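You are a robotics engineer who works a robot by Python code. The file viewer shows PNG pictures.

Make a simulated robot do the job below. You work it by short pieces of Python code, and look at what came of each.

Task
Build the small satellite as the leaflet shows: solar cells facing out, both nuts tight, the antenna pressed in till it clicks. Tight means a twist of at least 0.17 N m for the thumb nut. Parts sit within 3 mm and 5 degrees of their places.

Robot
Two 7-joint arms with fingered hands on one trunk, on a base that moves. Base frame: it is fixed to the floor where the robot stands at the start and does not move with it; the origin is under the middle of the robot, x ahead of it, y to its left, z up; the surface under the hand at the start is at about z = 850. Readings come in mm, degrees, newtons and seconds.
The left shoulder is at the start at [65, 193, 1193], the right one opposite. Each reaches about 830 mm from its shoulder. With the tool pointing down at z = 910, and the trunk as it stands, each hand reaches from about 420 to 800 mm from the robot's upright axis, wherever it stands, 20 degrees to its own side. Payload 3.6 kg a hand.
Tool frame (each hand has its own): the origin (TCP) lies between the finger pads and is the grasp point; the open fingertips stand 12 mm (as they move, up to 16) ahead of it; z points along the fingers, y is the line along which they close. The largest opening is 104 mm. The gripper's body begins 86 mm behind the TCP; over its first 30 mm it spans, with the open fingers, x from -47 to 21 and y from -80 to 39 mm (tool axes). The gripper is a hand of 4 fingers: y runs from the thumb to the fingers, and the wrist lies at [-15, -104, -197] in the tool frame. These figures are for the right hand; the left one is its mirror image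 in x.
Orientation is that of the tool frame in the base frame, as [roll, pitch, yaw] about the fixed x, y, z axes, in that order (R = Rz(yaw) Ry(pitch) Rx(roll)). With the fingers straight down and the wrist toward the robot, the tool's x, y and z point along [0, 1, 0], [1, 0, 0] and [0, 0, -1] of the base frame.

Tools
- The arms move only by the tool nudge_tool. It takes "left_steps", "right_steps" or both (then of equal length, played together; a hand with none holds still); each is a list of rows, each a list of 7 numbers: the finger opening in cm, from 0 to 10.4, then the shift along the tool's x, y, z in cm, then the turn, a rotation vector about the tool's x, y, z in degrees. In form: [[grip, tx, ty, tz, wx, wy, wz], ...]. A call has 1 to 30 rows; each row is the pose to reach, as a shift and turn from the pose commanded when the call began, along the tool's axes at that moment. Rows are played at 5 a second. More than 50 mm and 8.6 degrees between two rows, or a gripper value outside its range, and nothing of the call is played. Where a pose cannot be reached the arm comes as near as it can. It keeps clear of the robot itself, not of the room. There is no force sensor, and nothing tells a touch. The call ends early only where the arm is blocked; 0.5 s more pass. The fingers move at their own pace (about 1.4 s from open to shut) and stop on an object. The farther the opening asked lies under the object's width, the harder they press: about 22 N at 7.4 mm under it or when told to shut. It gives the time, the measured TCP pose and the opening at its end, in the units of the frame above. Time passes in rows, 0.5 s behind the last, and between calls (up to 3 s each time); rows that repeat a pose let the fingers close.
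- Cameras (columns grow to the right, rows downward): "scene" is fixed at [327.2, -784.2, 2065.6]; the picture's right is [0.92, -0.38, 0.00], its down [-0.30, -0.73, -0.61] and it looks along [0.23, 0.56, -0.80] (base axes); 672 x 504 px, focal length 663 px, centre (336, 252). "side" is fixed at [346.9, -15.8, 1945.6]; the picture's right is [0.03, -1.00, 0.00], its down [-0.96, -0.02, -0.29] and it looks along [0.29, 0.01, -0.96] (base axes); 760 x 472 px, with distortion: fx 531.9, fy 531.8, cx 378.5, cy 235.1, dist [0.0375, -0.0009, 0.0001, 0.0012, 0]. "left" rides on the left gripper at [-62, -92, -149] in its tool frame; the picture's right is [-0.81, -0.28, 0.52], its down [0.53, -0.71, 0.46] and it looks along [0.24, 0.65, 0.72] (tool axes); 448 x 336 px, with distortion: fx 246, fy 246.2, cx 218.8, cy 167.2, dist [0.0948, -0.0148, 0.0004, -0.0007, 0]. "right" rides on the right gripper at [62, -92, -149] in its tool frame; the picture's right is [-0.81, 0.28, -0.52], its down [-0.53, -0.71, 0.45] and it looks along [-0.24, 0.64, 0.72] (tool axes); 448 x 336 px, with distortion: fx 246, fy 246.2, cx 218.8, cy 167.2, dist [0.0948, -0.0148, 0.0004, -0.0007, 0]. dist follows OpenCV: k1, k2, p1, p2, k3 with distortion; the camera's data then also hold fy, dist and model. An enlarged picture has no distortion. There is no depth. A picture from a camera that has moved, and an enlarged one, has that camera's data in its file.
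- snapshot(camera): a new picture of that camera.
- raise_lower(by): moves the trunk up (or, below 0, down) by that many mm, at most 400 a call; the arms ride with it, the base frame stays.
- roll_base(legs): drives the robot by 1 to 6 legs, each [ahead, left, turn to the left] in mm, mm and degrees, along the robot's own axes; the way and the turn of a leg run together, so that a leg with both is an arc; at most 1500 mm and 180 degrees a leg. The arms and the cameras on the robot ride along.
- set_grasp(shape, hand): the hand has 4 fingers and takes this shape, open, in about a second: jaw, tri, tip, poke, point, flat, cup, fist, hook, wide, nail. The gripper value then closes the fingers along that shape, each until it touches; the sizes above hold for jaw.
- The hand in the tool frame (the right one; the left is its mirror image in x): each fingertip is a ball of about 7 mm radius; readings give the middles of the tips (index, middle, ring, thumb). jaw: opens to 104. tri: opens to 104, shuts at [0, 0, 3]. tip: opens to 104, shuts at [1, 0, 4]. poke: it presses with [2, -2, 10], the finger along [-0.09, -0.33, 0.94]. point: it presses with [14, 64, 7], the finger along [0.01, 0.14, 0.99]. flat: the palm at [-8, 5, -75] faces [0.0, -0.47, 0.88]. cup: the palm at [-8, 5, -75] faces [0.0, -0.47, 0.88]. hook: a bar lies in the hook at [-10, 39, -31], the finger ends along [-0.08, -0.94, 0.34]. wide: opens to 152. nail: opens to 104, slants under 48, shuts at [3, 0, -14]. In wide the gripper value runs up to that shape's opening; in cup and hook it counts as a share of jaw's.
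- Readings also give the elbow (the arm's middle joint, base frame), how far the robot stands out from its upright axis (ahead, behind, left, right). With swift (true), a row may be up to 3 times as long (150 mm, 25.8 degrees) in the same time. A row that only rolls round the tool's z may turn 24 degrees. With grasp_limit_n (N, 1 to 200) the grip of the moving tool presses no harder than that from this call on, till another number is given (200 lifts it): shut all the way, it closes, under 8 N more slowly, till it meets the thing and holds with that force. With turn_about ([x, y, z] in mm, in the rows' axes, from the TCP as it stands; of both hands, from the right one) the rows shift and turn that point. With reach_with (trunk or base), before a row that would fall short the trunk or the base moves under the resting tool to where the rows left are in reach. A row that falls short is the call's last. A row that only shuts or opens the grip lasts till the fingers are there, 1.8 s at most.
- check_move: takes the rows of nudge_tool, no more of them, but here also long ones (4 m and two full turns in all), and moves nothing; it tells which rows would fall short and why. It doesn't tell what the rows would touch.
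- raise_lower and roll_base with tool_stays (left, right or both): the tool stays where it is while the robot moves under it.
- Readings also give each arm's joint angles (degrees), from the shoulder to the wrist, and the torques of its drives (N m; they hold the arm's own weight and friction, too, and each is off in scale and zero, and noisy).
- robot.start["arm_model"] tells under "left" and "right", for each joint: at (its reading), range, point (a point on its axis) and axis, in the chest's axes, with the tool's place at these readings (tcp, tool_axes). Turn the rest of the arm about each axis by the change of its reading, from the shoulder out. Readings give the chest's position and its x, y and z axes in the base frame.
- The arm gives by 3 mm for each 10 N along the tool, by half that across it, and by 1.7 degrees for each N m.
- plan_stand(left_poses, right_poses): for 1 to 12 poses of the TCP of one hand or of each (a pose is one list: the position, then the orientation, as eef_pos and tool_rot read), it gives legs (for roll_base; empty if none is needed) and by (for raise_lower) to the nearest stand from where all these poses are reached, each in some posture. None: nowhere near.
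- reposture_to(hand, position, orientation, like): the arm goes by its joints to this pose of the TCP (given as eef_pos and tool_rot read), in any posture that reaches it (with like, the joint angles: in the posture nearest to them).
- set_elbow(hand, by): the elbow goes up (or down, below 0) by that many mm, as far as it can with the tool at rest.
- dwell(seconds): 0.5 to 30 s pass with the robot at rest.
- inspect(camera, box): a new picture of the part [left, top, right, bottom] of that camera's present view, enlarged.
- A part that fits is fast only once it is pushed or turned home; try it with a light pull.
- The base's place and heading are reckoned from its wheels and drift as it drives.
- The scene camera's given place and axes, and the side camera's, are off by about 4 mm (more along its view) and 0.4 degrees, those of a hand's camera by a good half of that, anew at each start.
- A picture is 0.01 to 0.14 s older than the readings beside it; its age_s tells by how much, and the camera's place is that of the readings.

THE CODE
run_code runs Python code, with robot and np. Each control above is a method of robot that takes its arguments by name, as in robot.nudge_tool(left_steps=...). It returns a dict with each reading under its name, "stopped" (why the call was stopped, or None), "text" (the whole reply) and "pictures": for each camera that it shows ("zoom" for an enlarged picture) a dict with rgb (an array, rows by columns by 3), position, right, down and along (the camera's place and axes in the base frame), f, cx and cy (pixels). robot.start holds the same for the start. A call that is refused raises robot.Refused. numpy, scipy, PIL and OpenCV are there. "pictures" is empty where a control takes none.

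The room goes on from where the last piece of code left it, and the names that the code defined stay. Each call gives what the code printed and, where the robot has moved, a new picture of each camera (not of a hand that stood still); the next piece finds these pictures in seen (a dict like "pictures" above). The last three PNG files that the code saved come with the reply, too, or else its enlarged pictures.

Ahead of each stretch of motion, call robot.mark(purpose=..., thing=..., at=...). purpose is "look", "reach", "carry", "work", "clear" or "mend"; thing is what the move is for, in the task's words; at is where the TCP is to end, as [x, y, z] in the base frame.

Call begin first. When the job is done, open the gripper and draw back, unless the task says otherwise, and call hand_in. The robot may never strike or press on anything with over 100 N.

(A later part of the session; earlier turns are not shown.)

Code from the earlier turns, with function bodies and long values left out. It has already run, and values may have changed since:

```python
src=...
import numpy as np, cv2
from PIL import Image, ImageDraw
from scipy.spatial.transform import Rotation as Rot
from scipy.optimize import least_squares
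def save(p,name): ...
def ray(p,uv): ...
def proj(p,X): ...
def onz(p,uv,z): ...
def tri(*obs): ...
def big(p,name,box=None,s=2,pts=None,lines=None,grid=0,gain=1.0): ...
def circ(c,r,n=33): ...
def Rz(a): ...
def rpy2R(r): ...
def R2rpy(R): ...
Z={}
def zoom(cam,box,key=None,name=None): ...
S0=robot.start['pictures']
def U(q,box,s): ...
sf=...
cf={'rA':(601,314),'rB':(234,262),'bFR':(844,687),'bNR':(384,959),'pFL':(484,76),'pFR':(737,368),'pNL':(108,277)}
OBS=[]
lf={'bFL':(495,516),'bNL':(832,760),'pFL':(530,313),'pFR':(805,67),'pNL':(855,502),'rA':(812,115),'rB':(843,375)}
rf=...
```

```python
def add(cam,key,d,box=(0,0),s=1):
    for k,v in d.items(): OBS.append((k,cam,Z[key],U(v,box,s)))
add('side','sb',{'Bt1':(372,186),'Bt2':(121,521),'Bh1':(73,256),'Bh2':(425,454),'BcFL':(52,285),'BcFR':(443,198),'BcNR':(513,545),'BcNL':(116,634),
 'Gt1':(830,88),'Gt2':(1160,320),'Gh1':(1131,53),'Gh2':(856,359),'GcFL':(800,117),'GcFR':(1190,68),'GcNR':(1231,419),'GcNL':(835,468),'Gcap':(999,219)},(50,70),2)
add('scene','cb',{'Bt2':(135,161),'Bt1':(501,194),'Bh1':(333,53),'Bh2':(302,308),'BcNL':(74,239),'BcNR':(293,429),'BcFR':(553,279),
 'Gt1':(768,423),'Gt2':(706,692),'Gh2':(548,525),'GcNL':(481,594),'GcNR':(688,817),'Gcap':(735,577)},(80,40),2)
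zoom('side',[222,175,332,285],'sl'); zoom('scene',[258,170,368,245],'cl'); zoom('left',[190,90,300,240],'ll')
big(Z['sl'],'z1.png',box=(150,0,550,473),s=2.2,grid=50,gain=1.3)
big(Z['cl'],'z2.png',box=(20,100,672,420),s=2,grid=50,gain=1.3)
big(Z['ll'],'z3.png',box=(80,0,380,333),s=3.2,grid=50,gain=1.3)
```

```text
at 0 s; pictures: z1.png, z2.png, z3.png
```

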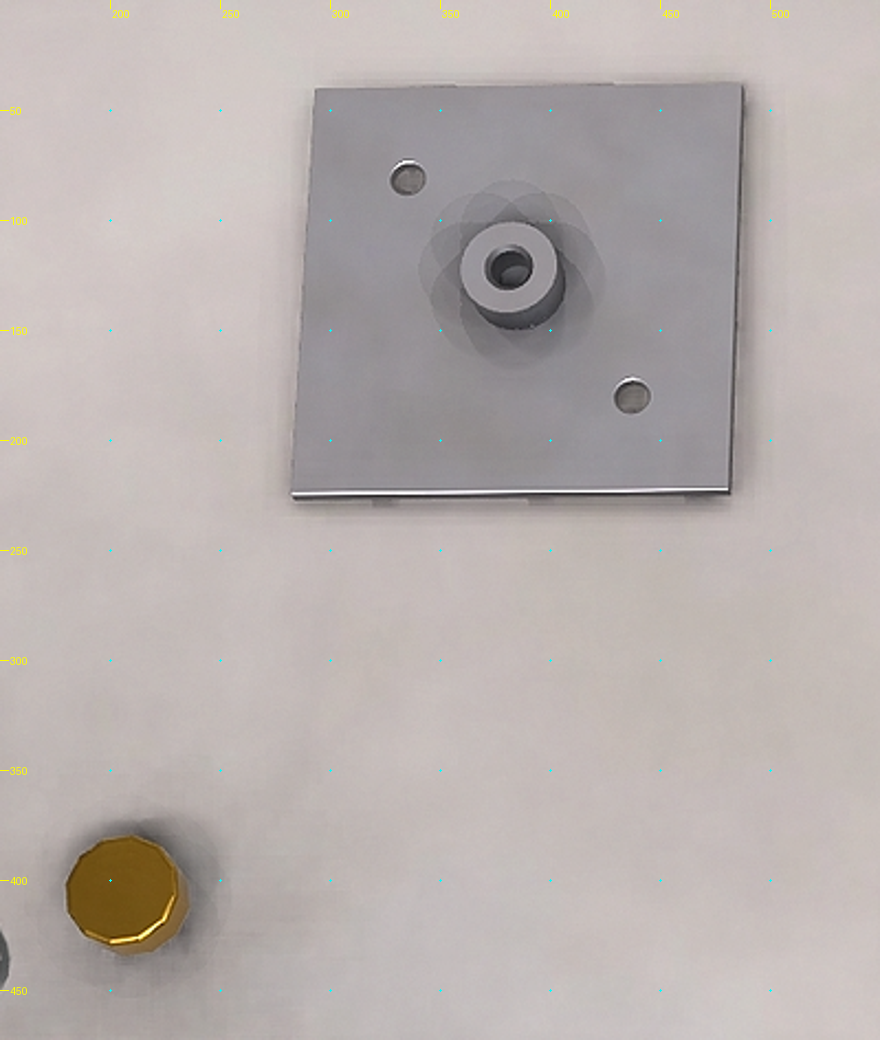

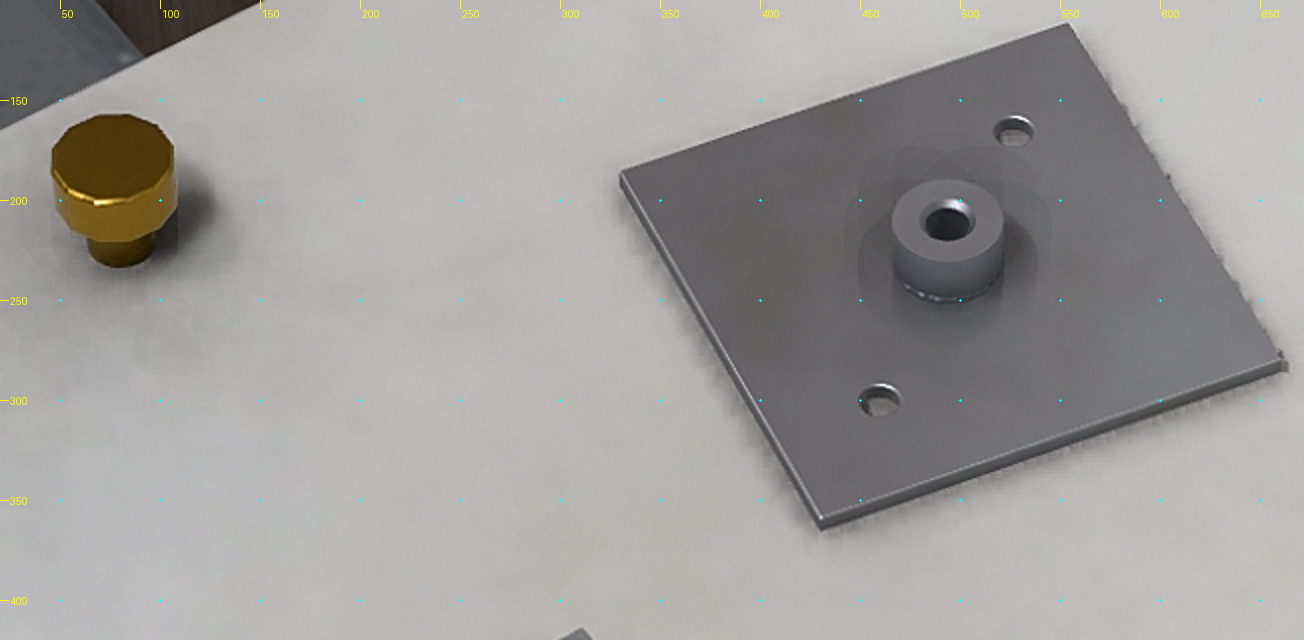

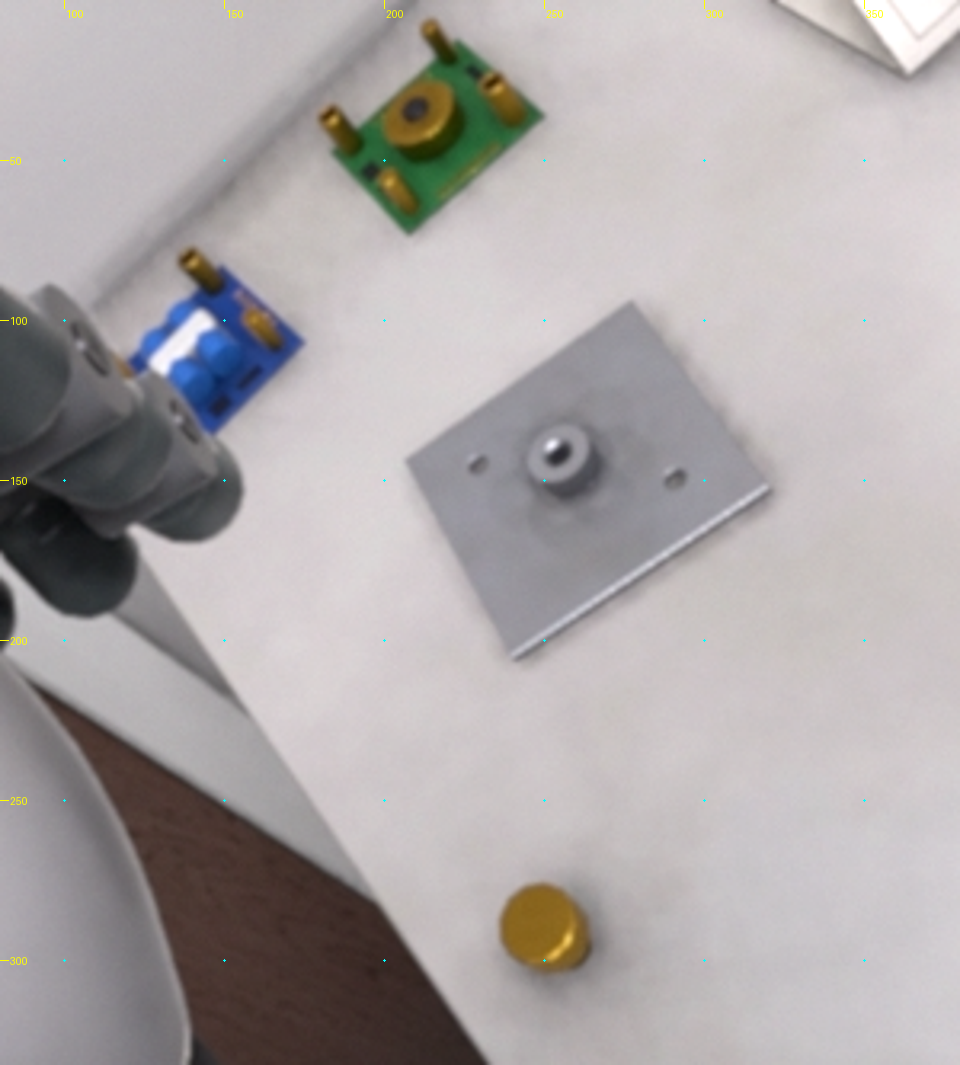

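```python
add('side','sl',{'LcFL':(315,89),'LcFR':(741,84),'LcNR':(729,488),'LcNL':(292,493),'Lh1':(408,177),'Lh2':(632,395),'Lb':(509,268),'N1':(123,890)},(150,0),2.2)
add('scene','cl',{'LcFL':(1068,23),'LcFR':(1282,358),'LcNR':(821,518),'LcNL':(620,173),'Lh1':(1014,131),'Lh2':(880,400),'Lb':(948,221),'N1':(113,159)},(20,100),2)
add('left','ll',{'LcFL':(405,460),'LcFR':(632,301),'LcNR':(768,485),'LcNL':(512,656),'Lh1':(477,463),'Lh2':(674,478),'Lb':(558,454),'N1':(538,924),'Gcap':(415,108),'Gt1':(331,114),'Gt2':(491,81),'GcNL':(409,233),'GcNR':(545,116),'BcNR':(304,342),'Bt1':(189,257)},(80,0),3.2)
zoom('side',[472,245,587,310],'sy'); zoom('scene',[325,365,435,480],'cy'); zoom('right',[140,170,240,260],'ry')
big(Z['sy'],'z1.png',box=(30,80,730,420),s=2,grid=50,gain=1.3)
big(Z['cy'],'z2.png',box=(90,10,550,500),s=2.2,grid=50,gain=1.3)
big(Z['ry'],'z3.png',s=2.5,grid=50,gain=1.2)
```

```text
at 0 s; pictures: z1.png, z2.png, z3.png
```

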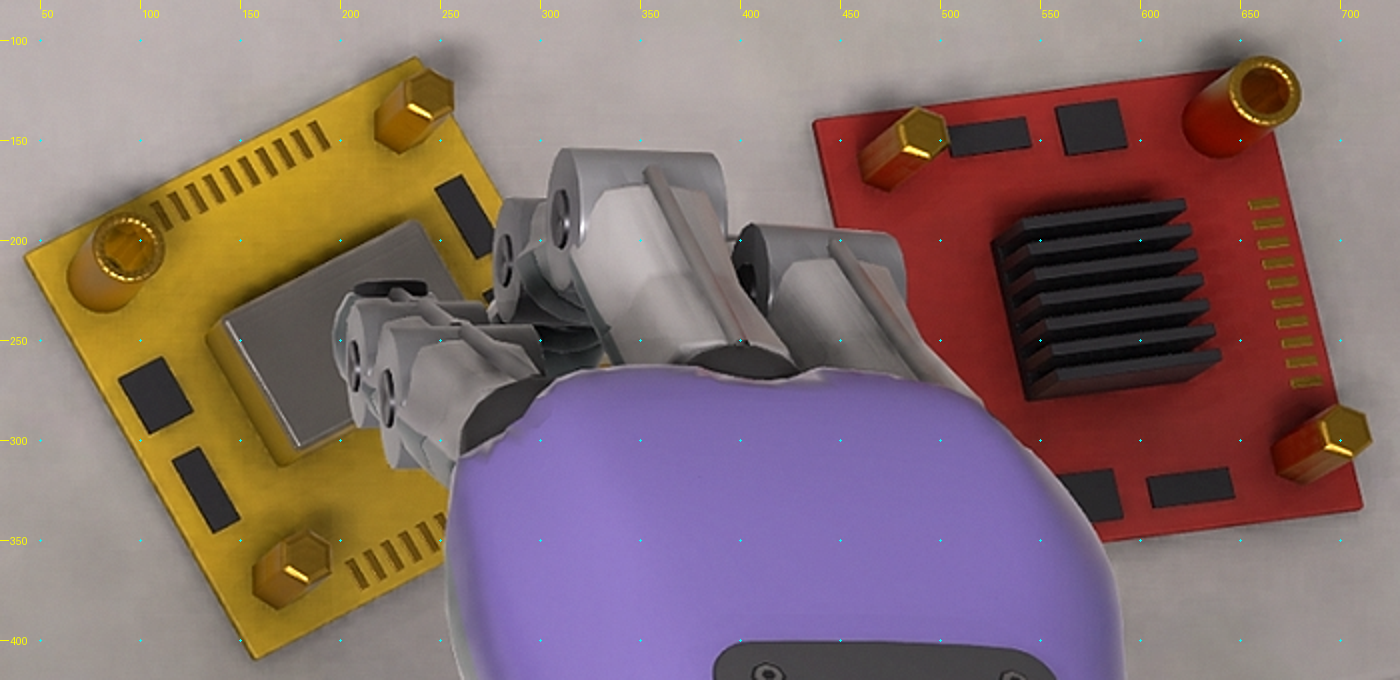

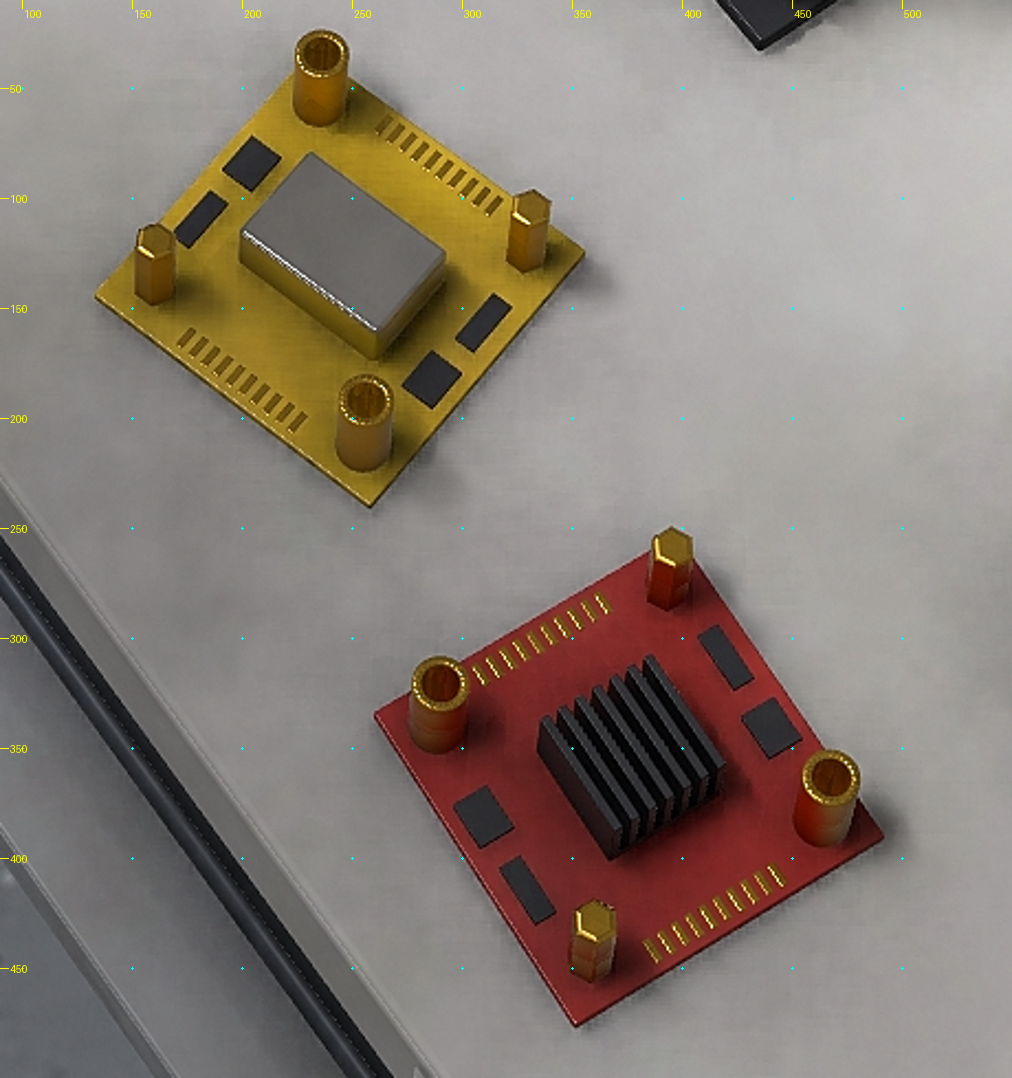

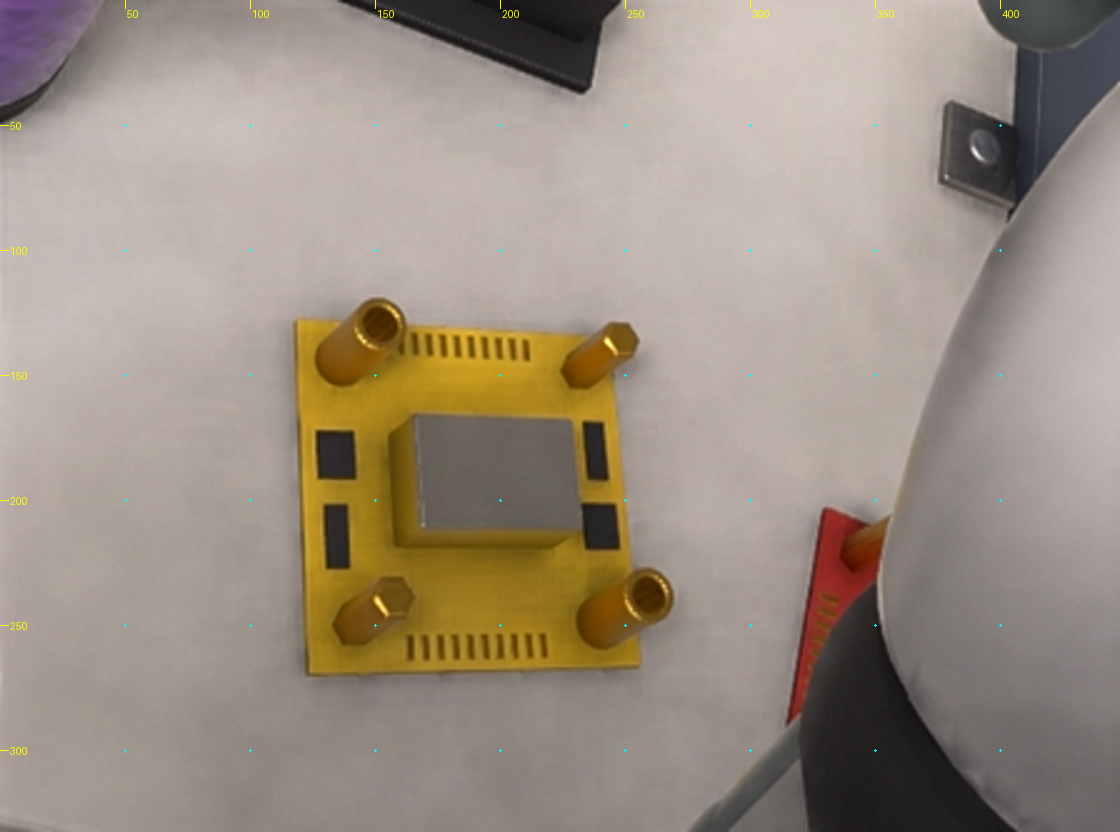

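```python
add('side','sy',{'Yt1':(130,247),'Yh1':(428,94),'Yh2':(307,555),'YcFL':(24,257),'YcFR':(416,57),'YcNL':(255,658),'Rt1':(1266,90),'Rh1':(924,133),'Rh2':(1346,430),'RcFL':(813,121),'RcNR':(1363,508),'Yb1':(224,319),'Yb2':(299,446)},(30,80),2)
add('scene','cy',{'Yt1':(321,53),'Yt2':(365,399),'Yh1':(531,206),'Yh2':(155,241),'YcFR':(585,251),'YcNL':(95,295),'YcNR':(370,504),'Rt1':(831,777),'Rt2':(440,683),'Rh1':(672,547),'Rh2':(596,920),'RcNL':(374,715),'RcNR':(576,1024),'RcFR':(884,836),'Yb1':(311,153),'Yb2':(242,232),'Yb3':(377,330),'Yb4':(444,254)},(90,10),2.2)
add('right','ry',{'Yt1':(380,323),'Yt2':(649,594),'Yh1':(621,340),'Yh2':(393,596),'YcFL':(295,320),'YcNL':(306,674),'YcNR':(641,666),'RcFL':(824,508),'Yb1':(415,415),'Yb2':(421,527),'Yb4':(571,420)},(0,0),2.5)
zoom('side',[370,158,505,248],'sp'); zoom('scene',[360,250,470,378],'cp'); zoom('right',[140,85,235,185],'rp')
big(Z['sp'],'z1.png',box=(20,20,730,460),s=2,grid=50,gain=1.3)
big(Z['cp'],'z2.png',box=(120,10,560,490),s=2.3,grid=50,gain=1.4)
big(Z['rp'],'z3.png',s=2.5,grid=50,gain=1.2)
```

```text
at 0 s; pictures: z1.png, z2.png, z3.png
```

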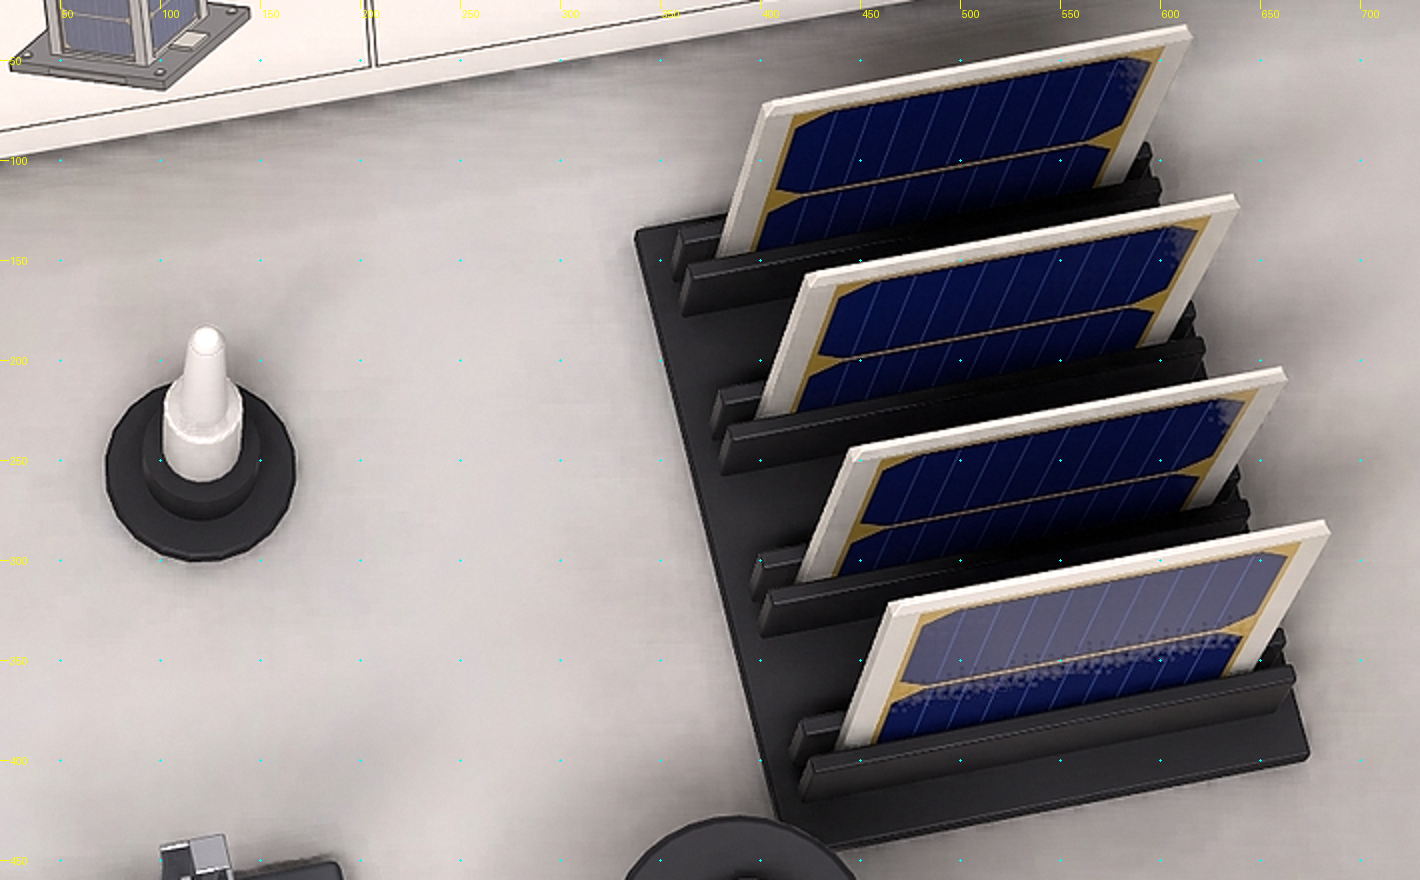

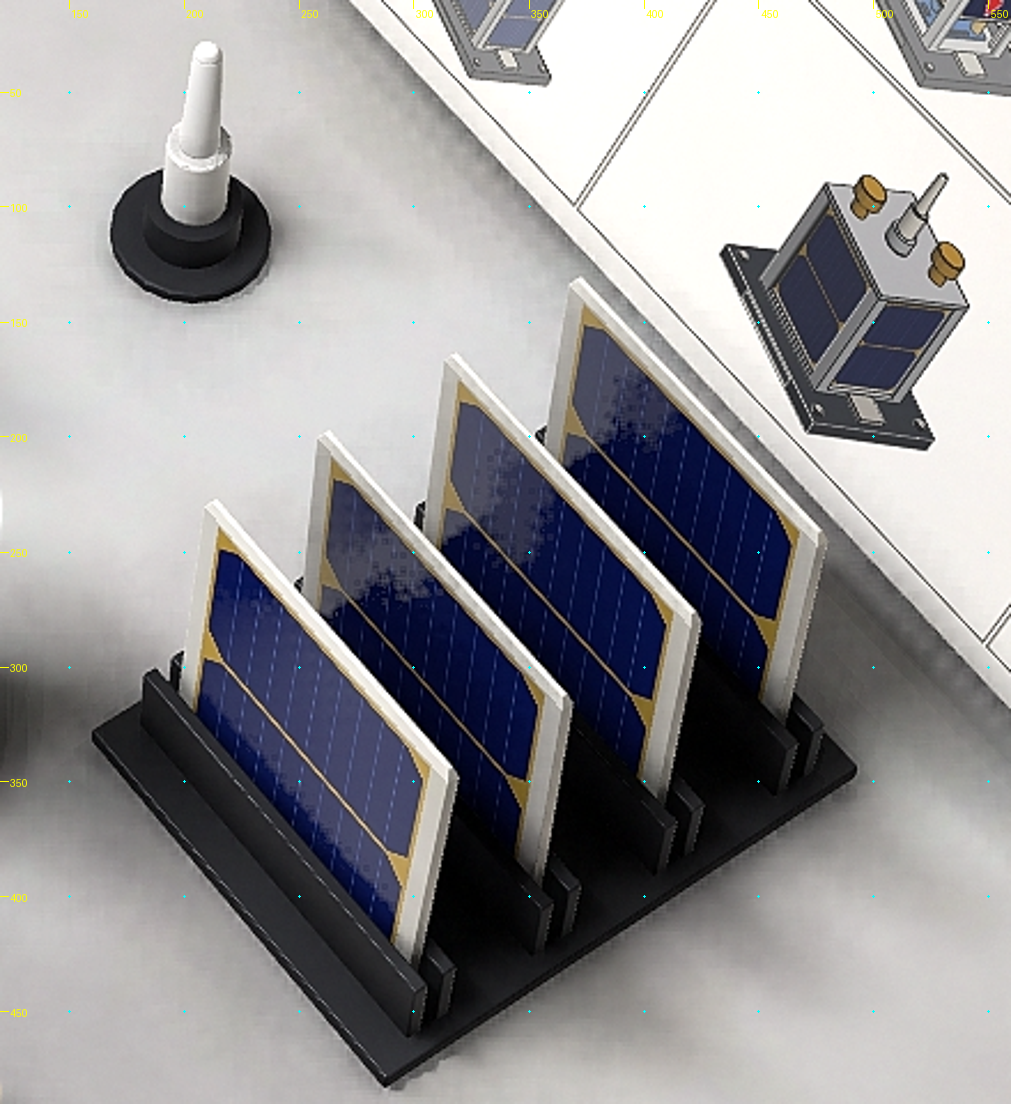

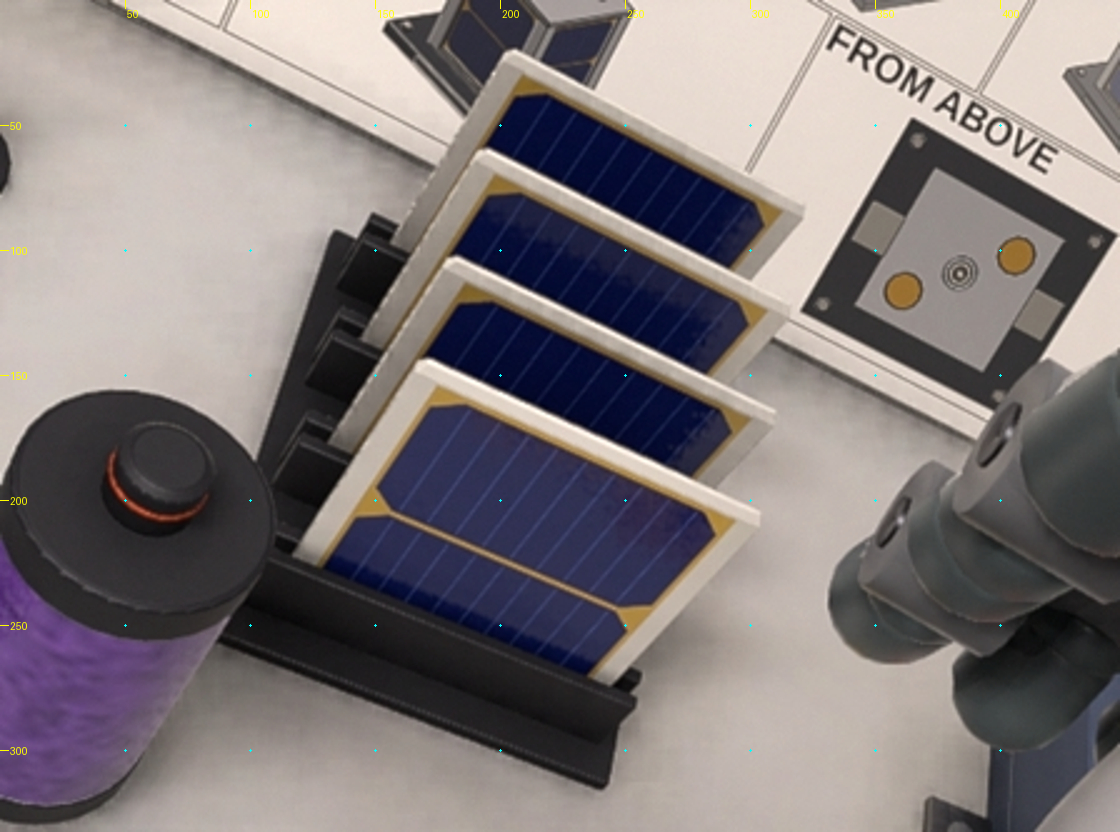

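```python
add('side','sp',{'P1L':(890,609),'P1R':(1327,526),'P2L':(850,454),'P2R':(1284,373),'P3L':(806,279),'P3R':(1236,200),'P4L':(764,109),'P4R':(1189,31),'ant':(207,338)},(20,20),2)
add('scene','cp',{'P1L':(210,503),'P1R':(452,772),'P2L':(323,434),'P2R':(565,698),'P3L':(450,356),'P3R':(692,615),'P4L':(576,281),'P4R':(821,539),'ant':(208,50)},(120,10),2.3)
add('right','rp',{'P1L':(421,364),'P1R':(760,519),'P2L':(449,260),'P2R':(775,416),'P3L':(482,153),'P3R':(791,313),'P4L':(510,53),'P4R':(805,212)},(0,0),2.5)
src2=r'''
CAMS=['side','scene','left','right']
COR={c:np.zeros(6) for c in CAMS}   # camera-frame correction: t(mm), rotvec(deg)
def fixp(p,cam,cor=None):
    c=COR[cam] if cor is None else cor
    M=np.stack([p['right'],p['down'],p['along']],1).astype(float)
    u,s,vt=np.linalg.svd(M); M=u@vt
    q=dict(p); q['position']=np.asarray(p['position'])+M@c[:3]
    M=M@Rot.from_rotvec(np.radians(c[3:])).as_matrix()
    q['right'],q['down'],q['along']=M.T
    return q
def bundle(OBS,extra=None,verbose=True):
    names=sorted({o[0] for o in OBS if sum(1 for q in OBS if q[0]==o[0])>1})
    obs=[o for o in OBS if o[0] in names]
    X0=np.array([tri(*[(fixp(o[2],o[1]),o[3]) for o in obs if o[0]==n])[0] for n in names])
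    ix={n:i for i,n in enumerate(names)}
    sig={'side':[3,3,5,.3,.3,.3],'scene':[3,3,5,.3,.3,.3],'left':[1.7,1.7,2.5,.2,.2,.2],'right':[1.7,1.7,2.5,.2,.2,.2]}
    groups={}
    for o in obs: groups.setdefault(id(o[2]),[]).append(o)
    def res(x):
        C={c:x[6*i:6*i+6] for i,c in enumerate(CAMS)}; X=x[24:].reshape(-1,3); r=[]
        for g in groups.values():
            p=fixp(g[0][2],g[0][1],C[g[0][1]])
            r.append(((proj(p,X[[ix[o[0]] for o in g]])-np.array([o[3] for o in g]))/0.7).ravel())
        for c in CAMS: r.append(C[c]/np.array(sig[c]))
        if extra: r.append(np.array(extra({n:X[ix[n]] for n in names})))
        return np.concatenate(r)
    s=least_squares(res,np.r_[np.concatenate([COR[c] for c in CAMS]),X0.ravel()],loss='soft_l1',x_scale='jac')
    for i,c in enumerate(CAMS): COR[c]=s.x[6*i:6*i+6]
    X=s.x[24:].reshape(-1,3)
    if verbose:
        print('cost',s.cost,len(s.fun)); print(COR)
    return {n:X[ix[n]] for n in names}
'''
open('helpers2.py','w').write(src2); exec(src2)
def level(P):
    r=[]
    for grp in (['Bt1','Bt2','Bh1','Bh2','Gt1','Gt2','Gh2','Yt1','Yt2','Yh1','Yh2','Rt1','Rh1','Rh2'],['BcFR','BcNR','BcNL','GcNL','GcNR','YcFR','YcNL','YcNR','YcFL','RcFL'],['pFL','pFR','pNL','pNR'],['bFL','bFR','bNL','bNR'],['P1L','P1R','P2L','P2R','P3L','P3R','P4L','P4R']):
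        z=np.array([P[g][2] for g in grp if g in P]); r+=list((z-z.mean())/0.4)
    return r
P=bundle(OBS,level)
for k,v in P.items(): print(k,v,tri(*[(fixp(o[2],o[1]),o[3]) for o in OBS if o[0]==k])[1])
zoom('side',[270,300,340,350],'sn',name='z1.png'); zoom('scene',[215,228,285,283],'cn',name='z2.png')
```

```text
cost 41.212934895841535 370
{'side': array([ 1.12, -0.12, -2.66, -0.07, -0.09, -0.03]), 'scene': array([-2.7 , -0.99,  1.26,  0.26, -0.08, -0.25]), 'left': array([0.09, 0.92, 1.44, 0.05, 0.05, 0.37]), 'right': array([ 1.29, -0.38,  0.65, -0.07, -0.25, -0.15])}
BcFR [944.63 301.33 850.7 ] [0.04, 0.04]
BcNL [856.22 351.24 850.38] [0.03, 0.03]
BcNR [875.57 281.98 850.63] [0.51, 0.2, 0.41]
Bh1 [918.85 359.5  873.8 ] [0.09, 0.09]
Bh2 [881.44 292.8  873.78] [0.04, 0.04]
Bt1 [933.86 307.52 873.85] [0.29, 0.2, 0.32]
Bt2 [866.97 345.12 873.92] [0.04, 0.04]
GcNL [892.08 225.14 850.62] [0.36, 0.16, 0.26]
GcNR [904.   154.44 850.53] [0.36, 0.35, 0.23]
Gcap [933.58 195.96 867.62] [0.18, 0.12, 0.08]
Gh2 [901.92 218.08 873.77] [0.12, 0.12]
Gt1 [955.75 227.05 873.75] [0.43, 0.24, 0.63]
Gt2 [911.01 164.71 873.97] [0.18, 0.15, 0.33]
Lb [741.99 214.09 865.42] [0.26, 0.12, 0.2]
LcFL [790.07 265.97 852.35] [0.11, 0.08, 0.05]
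LcFR [793.87 166.18 852.5 ] [0.06, 0.25, 0.22]
LcNL [690.4  261.91 852.43] [0.12, 0.15, 0.1]
LcNR [694.02 162.01 853.05] [0.09, 0.15, 0.19]
Lh1 [768.19 242.04 853.03] [0.17, 0.38, 0.53]
Lh2 [716.06 185.88 852.88] [0.2, 0.23, 0.43]
N1 [591.95 285.13 873.43] [0.18, 0.36, 0.29]
P1L [ 685.   -155.27  951.7 ] [0.48, 0.23, 0.44]
P1R [ 703.67 -237.34  952.  ] [0.27, 0.41, 0.17]
P2L [ 715.82 -148.09  951.68] [0.43, 0.33, 0.44]
P2R [ 734.23 -230.25  952.2 ] [0.21, 0.28, 0.1]
P3L [ 751.11 -140.29  951.69] [0.65, 0.24, 0.63]
P3R [ 769.28 -222.37  952.09] [0.3, 0.68, 0.9]
P4L [ 786.35 -132.48  951.69] [0.59, 0.28, 0.52]
P4R [ 804.73 -214.63  951.73] [0.14, 0.14, 0.26]
RcFL [ 626.92 -344.68  850.59] [0.03, 0.03]
RcNR [ 566.8  -426.62  851.28] [0.18, 0.18]
Rh1 [ 619.48 -354.93  873.72] [0.12, 0.12]
Rh2 [ 574.29 -416.65  873.73] [0.04, 0.04]
Rt1 [ 627.78 -408.54  873.82] [0.07, 0.07]
Yb1 [ 589.1  -246.83  865.32] [0.07, 0.03, 0.09]
Yb2 [ 569.25 -257.67  865.14] [0.13, 0.07, 0.11]
Yb4 [ 605.53 -277.52  865.09] [0.32, 0.32]
YcFL [ 601.56 -218.7   850.65] [0.01, 0.01]
YcFR [ 635.8  -282.03  850.68] [0.02, 0.02]
YcNL [ 538.66 -252.76  850.54] [0.23, 0.1, 0.22]
YcNR [ 572.71 -315.9   850.84] [0.08, 0.08]
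Yh1 [ 623.82 -278.18  873.61] [0.05, 0.2, 0.25]
Yh2 [ 550.6  -256.34  873.66] [0.2, 0.22, 0.26]
Yt1 [ 598.14 -230.76  873.89] [0.16, 0.12, 0.26]
Yt2 [ 576.17 -303.92  873.85] [0.21, 0.21]
ant [745.91 -25.51 926.55] [0.19, 0.15, 0.08]
bFL [616.81  88.06 864.18] [0.23, 0.39, 0.49]
bFR [647.22 -46.76 864.32] [0.25, 0.27, 0.36]
bNL [501.19  61.9  864.3 ] [0.01, 0.01]
bNR [531.85 -73.04 864.18] [0.15, 0.01, 0.15]
pFL [609.53  63.44 965.24] [0.3, 0.26, 0.14, 0.23]
pFR [630.05 -27.79 965.35] [0.12, 0.16, 0.35, 0.29]
pNL [518.33  42.62 965.53] [0.21, 0.16, 0.07]
pNR [538.97 -48.57 965.36] [0.0, 0.0]
rA [606.37 -13.05 977.49] [0.07, 0.09, 0.51, 0.49]
rB [541.61  27.78 977.17] [0.21, 0.14, 0.17]
at 0 s; pictures: z1.png, z2.png
```

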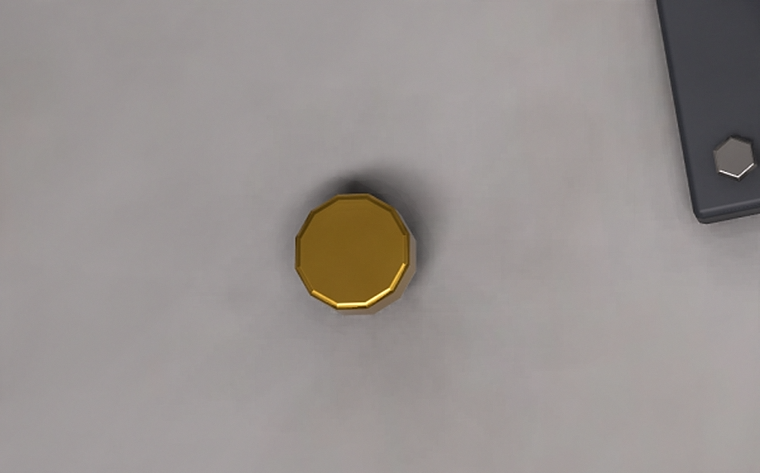

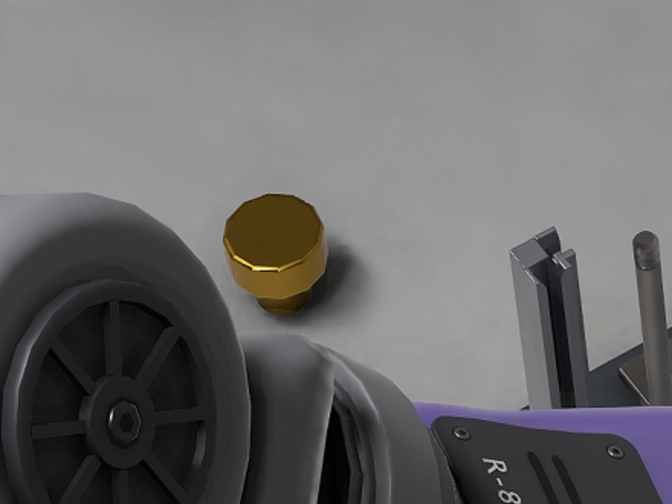

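```python
add('side','sn',{'N2':(353,251)}); add('scene','cn',{'N2':(273,232)})
def T3(n): return tri(*[(fixp(o[2],o[1]),o[3]) for o in OBS if o[0]==n])
P['N2']=T3('N2')[0]; print('N2',T3('N2'))
sd=fixp(S0['side'],'side'); sc=fixp(S0['scene'],'scene')
for n,uv in {'tabNL':(231,376),'tabNR':(717,279),'tabFL':(202,114),'tabFR':(625,41),'leafL':(356,178),'leafR':(541,146)}.items(): print(n,onz(sd,uv,849.2))
print('leaf top L',tri((sd,(336,47)),(sc,(459,137)))); print('leaf top R',tri((sd,(559,12)),(sc,(613,276))))
print('canister top',tri((sd,(440,251)),(sc,(347,304))))
def down(psi): return R2rpy(Rz(psi)@np.array([[0,1,0],[1,0,0],[0,0,-1.]]).T).tolist()
print(down(0))
for nm,pos,ps in [('blue',[900,326,860],[15,-15,-75]),('green',[933,196,860],[9,-36,-81,54]),('lid',[742,214,860],[2,-40])]:
    for s in ps:
        r=robot.plan_stand(left_poses=[pos+down(s)]); print(nm,s,r['text'])
```

```text
N2 (array([477.69, 141.11, 874.  ]), [0.12, 0.12])
tabNL [379.88 279.4  849.2 ]
tabNR [ 603.86 -709.62  849.2 ]
tabFL [962.27 408.88 849.2 ]
tabFR [1181.09 -582.38  849.2 ]
leafL [812.51  47.24 849.2 ]
leafR [ 900.88 -368.26  849.2 ]
leaf top L (array([ 956.55,   78.21, 1114.22]), [0.56, 0.56])
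leaf top R (array([1044.17, -334.31, 1106.29]), [2.62, 2.62])
canister top (array([ 618.01, -126.28,  962.91]), [0.73, 0.73])
[180.0, 0.0, 90.0]
blue 15 legs: [[225.0, 0.0, 0.0]]
by: -200.0
blue -15 legs: [[225.0, 0.0, 0.0], [0.0, 0.0, -15.0]]
by: -200.0
blue -75 legs: [[600.0, 525.0, 0.0]]
by: 0.0
green 9 legs: [[300.0, -75.0, 0.0]]
by: 0.0
green -36 legs: [[300.0, -75.0, 0.0], [0.0, 0.0, -30.0]]
by: 0.0
green -81 legs: [[600.0, 525.0, 0.0]]
by: -100.0
green 54 legs: [[300.0, -150.0, 0.0]]
by: -100.0
lid 2 legs: [[75.0, 0.0, 0.0]]
by: -100.0
lid -40 legs: [[150.0, 75.0, 0.0]]
by: 0.0
at 0 s; pictures: scene, side
```

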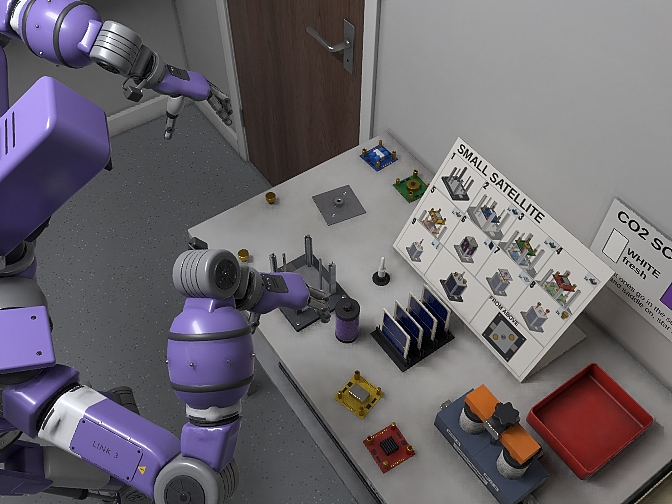

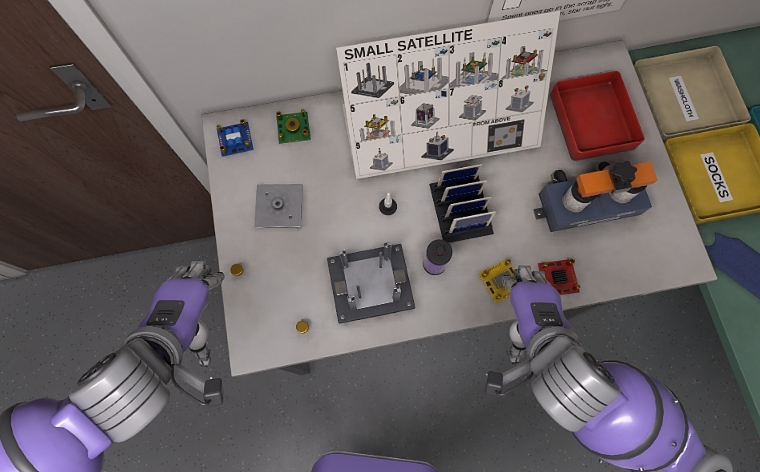

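```python
p=zoom('scene',[0,200,330,504]); big(p,'z1.png',s=1.6,gain=1.6)
p=zoom('side',[180,300,560,472]); big(p,'z2.png',s=1.6,gain=1.6)
src3=r'''
AM=robot.start['arm_model']
def fk_chest(h,q,full=False):
    m=AM[h]; R=np.eye(3); t=np.zeros(3); pts=[]; axs=[]
    for i in range(7):
        a=np.array(m['axis'][i]); a=a/np.linalg.norm(a); p=np.array(m['point'][i])
        pts.append(R@p+t); axs.append(R@a)
        Ri=Rot.from_rotvec(a*np.radians(q[i]-m['at'][i])).as_matrix()
        t=R@(p-Ri@p)+t; R=R@Ri
    T=R@np.array(m['tcp'])+t; Rt=R@np.array(m['tool_axes']).T
    return (T,Rt,np.array(pts),np.array(axs)) if full else (T,Rt)
def chest(r): return np.array(r['chest position'],float),np.array(r['chest axes'],float).T
def fk(h,q,ch):
    T,R,pts,axs=fk_chest(h,q,True); c,C=ch
    return c+C@T,C@R,c+pts@C.T,axs@C.T
def ik(h,pos,R,ch,q0,it=80,marg=3,center=0.0):
    lo,hi=np.array(AM[h]['range']).T; lo=lo+marg; hi=hi-marg
    q=np.clip(np.array(q0,float),lo,hi)
    for k in range(it):
        T,Rt,pts,axs=fk(h,q,ch)
        e=np.r_[np.asarray(pos)-T,200*Rot.from_matrix(R@Rt.T).as_rotvec()]
        if np.linalg.norm(e)<0.3 and (center==0 or k>25): return q,True
        J=np.r_[np.cross(axs,T-pts).T,200*axs.T]
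        W=np.ones(7)
        for _ in range(3):
            Jw=J*W; G=Jw.T@np.linalg.inv(Jw@Jw.T+100*np.eye(6))
            dq=np.degrees(G@e)*W
            if center:
                u=(q-(lo+hi)/2)/((hi-lo)/2); g=-center*u**5*W
                dq=dq+(np.eye(7)-G@Jw)@g*W
            m=np.abs(dq).max()
            if m>12: dq*=12/m
            bad=((q>=hi-1e-6)&(dq>0))|((q<=lo+1e-6)&(dq<0))
            if not bad.any(): break
            W[bad]=0
        q=np.clip(q+dq,lo,hi)
    return q,np.linalg.norm(e)<1
D0=np.array([[0,1,0],[1,0,0],[0,0,-1.]]).T
def Rd(psi,tx=0,ty=0): return Rz(psi)@D0@Rot.from_euler('y',ty,degrees=True).as_matrix()@Rot.from_euler('x',tx,degrees=True).as_matrix()
'''
open('helpers3.py','w').write(src3); exec(src3)
ch=chest(robot.start)
for h in ('left','right'):
    T,R,pts,axs=fk(h,robot.start[h+'_joint angles'],ch); print(T,R2rpy(R)); print(pts)
```

```text
[ 450.33  226.   1187.98] [179.99   0.03  90.09]
[[  64.47  125.2  1191.93]
 [  64.47  193.2  1191.93]
 [  77.8   269.96 1243.8 ]
 [ 134.58  438.56 1373.91]
 [ 213.72  385.45 1390.12]
 [ 345.87  241.04 1385.21]
 [ 378.98  241.04 1341.33]]
[ 468.13 -214.67 1136.07] [179.86  -0.02  89.96]
[[  64.47 -124.   1191.93]
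 [  64.47 -192.   1191.93]
 [ 118.85 -265.68 1172.42]
 [ 266.09 -427.34 1145.26]
 [ 314.45 -373.06 1208.94]
 [ 363.21 -229.72 1333.08]
 [ 396.38 -229.72 1289.26]]
at 0 s; pictures: z1.png, z2.png
```

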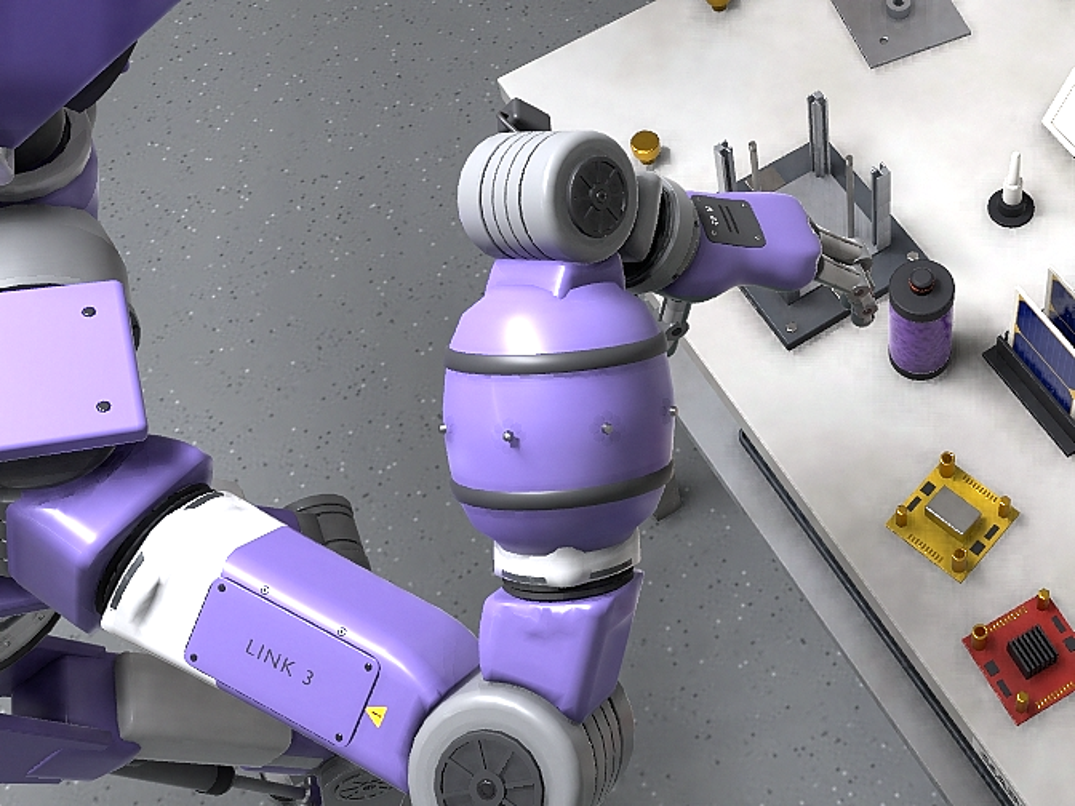

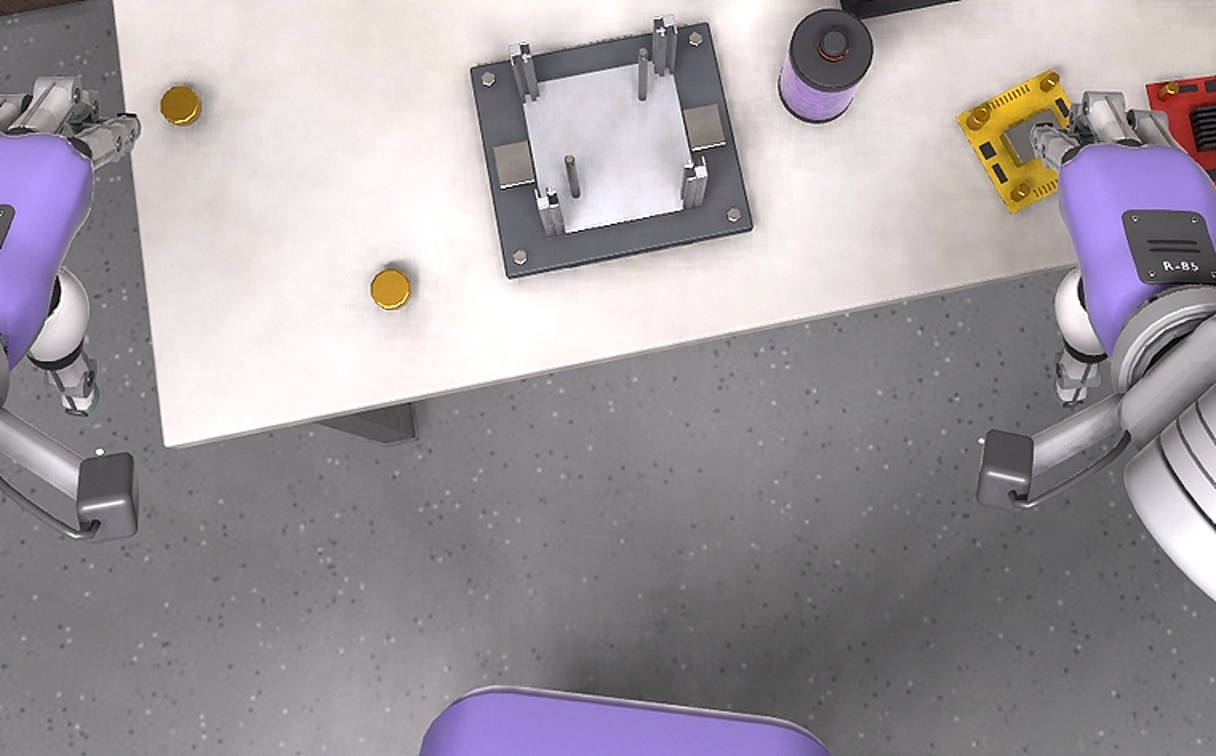

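```python
p=fixp(zoom('scene',[0,200,330,504]),'scene')
for z in (0,80,160): print(z,'wheel1',onz(p,(325/1.6,520/1.6),z),'wheel2',onz(p,(360/1.6,780/1.6),z))
p=fixp(zoom('side',[180,300,560,472]),'side'); print('leg',onz(p,(414/1.6,438/1.6),0),onz(p,(385/1.6,443/1.6),0),'head',onz(p,(490/1.6,688/1.6),1500))
p=fixp(zoom('side',[205,95,325,170]),'side'); print('wall',onz(p,(0,120),849),onz(p,(670,3),849))
rng=np.random.default_rng(0)
def chest_at(x,y,a,ch0=None):
    c,C=ch0 or chest(robot.start); return np.array([x,y,0])+Rz(a)@c,Rz(a)@C
def reach(h,pos,R,ch,n=6,marg=5):
    lo,hi=np.array(AM[h]['range']).T
    for i in range(n):
        q0=AM['left']['at'] if i==0 else rng.uniform(lo,hi)
        if i==0 and h=='right': q0=AM['right']['at']
        q,ok=ik(h,pos,R,ch,q0,it=50,marg=marg)
        if ok: return q
    return None
import time; t=time.time()
for st in [(0,0,0),(200,0,13)]:
  c=chest_at(*st)
  for h,nm,pos in [('left','frame',[574,7,1000]),('left','frameLow',[574,7,880]),('right','frame',[574,7,1000]),('left','blue',[900,326,860]),('left','green',[933,196,860])]:
    print(st,h,nm,[s for s in range(-167,190,30) if reach(h,pos,Rd(s),c,4) is not None])
print(time.time()-t)
```

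```text
0 wheel1 [ 32.89 392.21   0.  ] wheel2 [ 6.33 52.22  0.  ]
80 wheel1 [ 44.22 346.73  80.  ] wheel2 [18.69 19.92 80.  ]
160 wheel1 [ 55.54 301.26 160.  ] wheel2 [ 31.05 -12.39 160.  ]
leg [421.49 232.37   0.  ] [415.31 263.99   0.  ] head [ 305.09   18.1  1500.  ]
wall [963.08 403.66 849.  ] [1018.23  160.21  849.  ]
(0, 0, 0) left frame [-77, -17, 43, 103]
(0, 0, 0) left frameLow [-107, -47, -17, 13, 43, 73]
(0, 0, 0) right frame [-77, -47, -17, 13, 43, 73, 103]
(0, 0, 0) left blue []
(0, 0, 0) left green []
(200, 0, 13) left frame [-167, -107, -77, 13, 43, 73, 133]
(200, 0, 13) left frameLow [-137, -107, -17, 43, 163]
(200, 0, 13) right frame [-167, -137, -107, -77, -47, 103, 133, 163]
(200, 0, 13) left blue [13]
(200, 0, 13) left green []
24.45177698135376
at 0 s; pictures: 048_zoom.png, 049_zoom.png, 050_zoom.png
```

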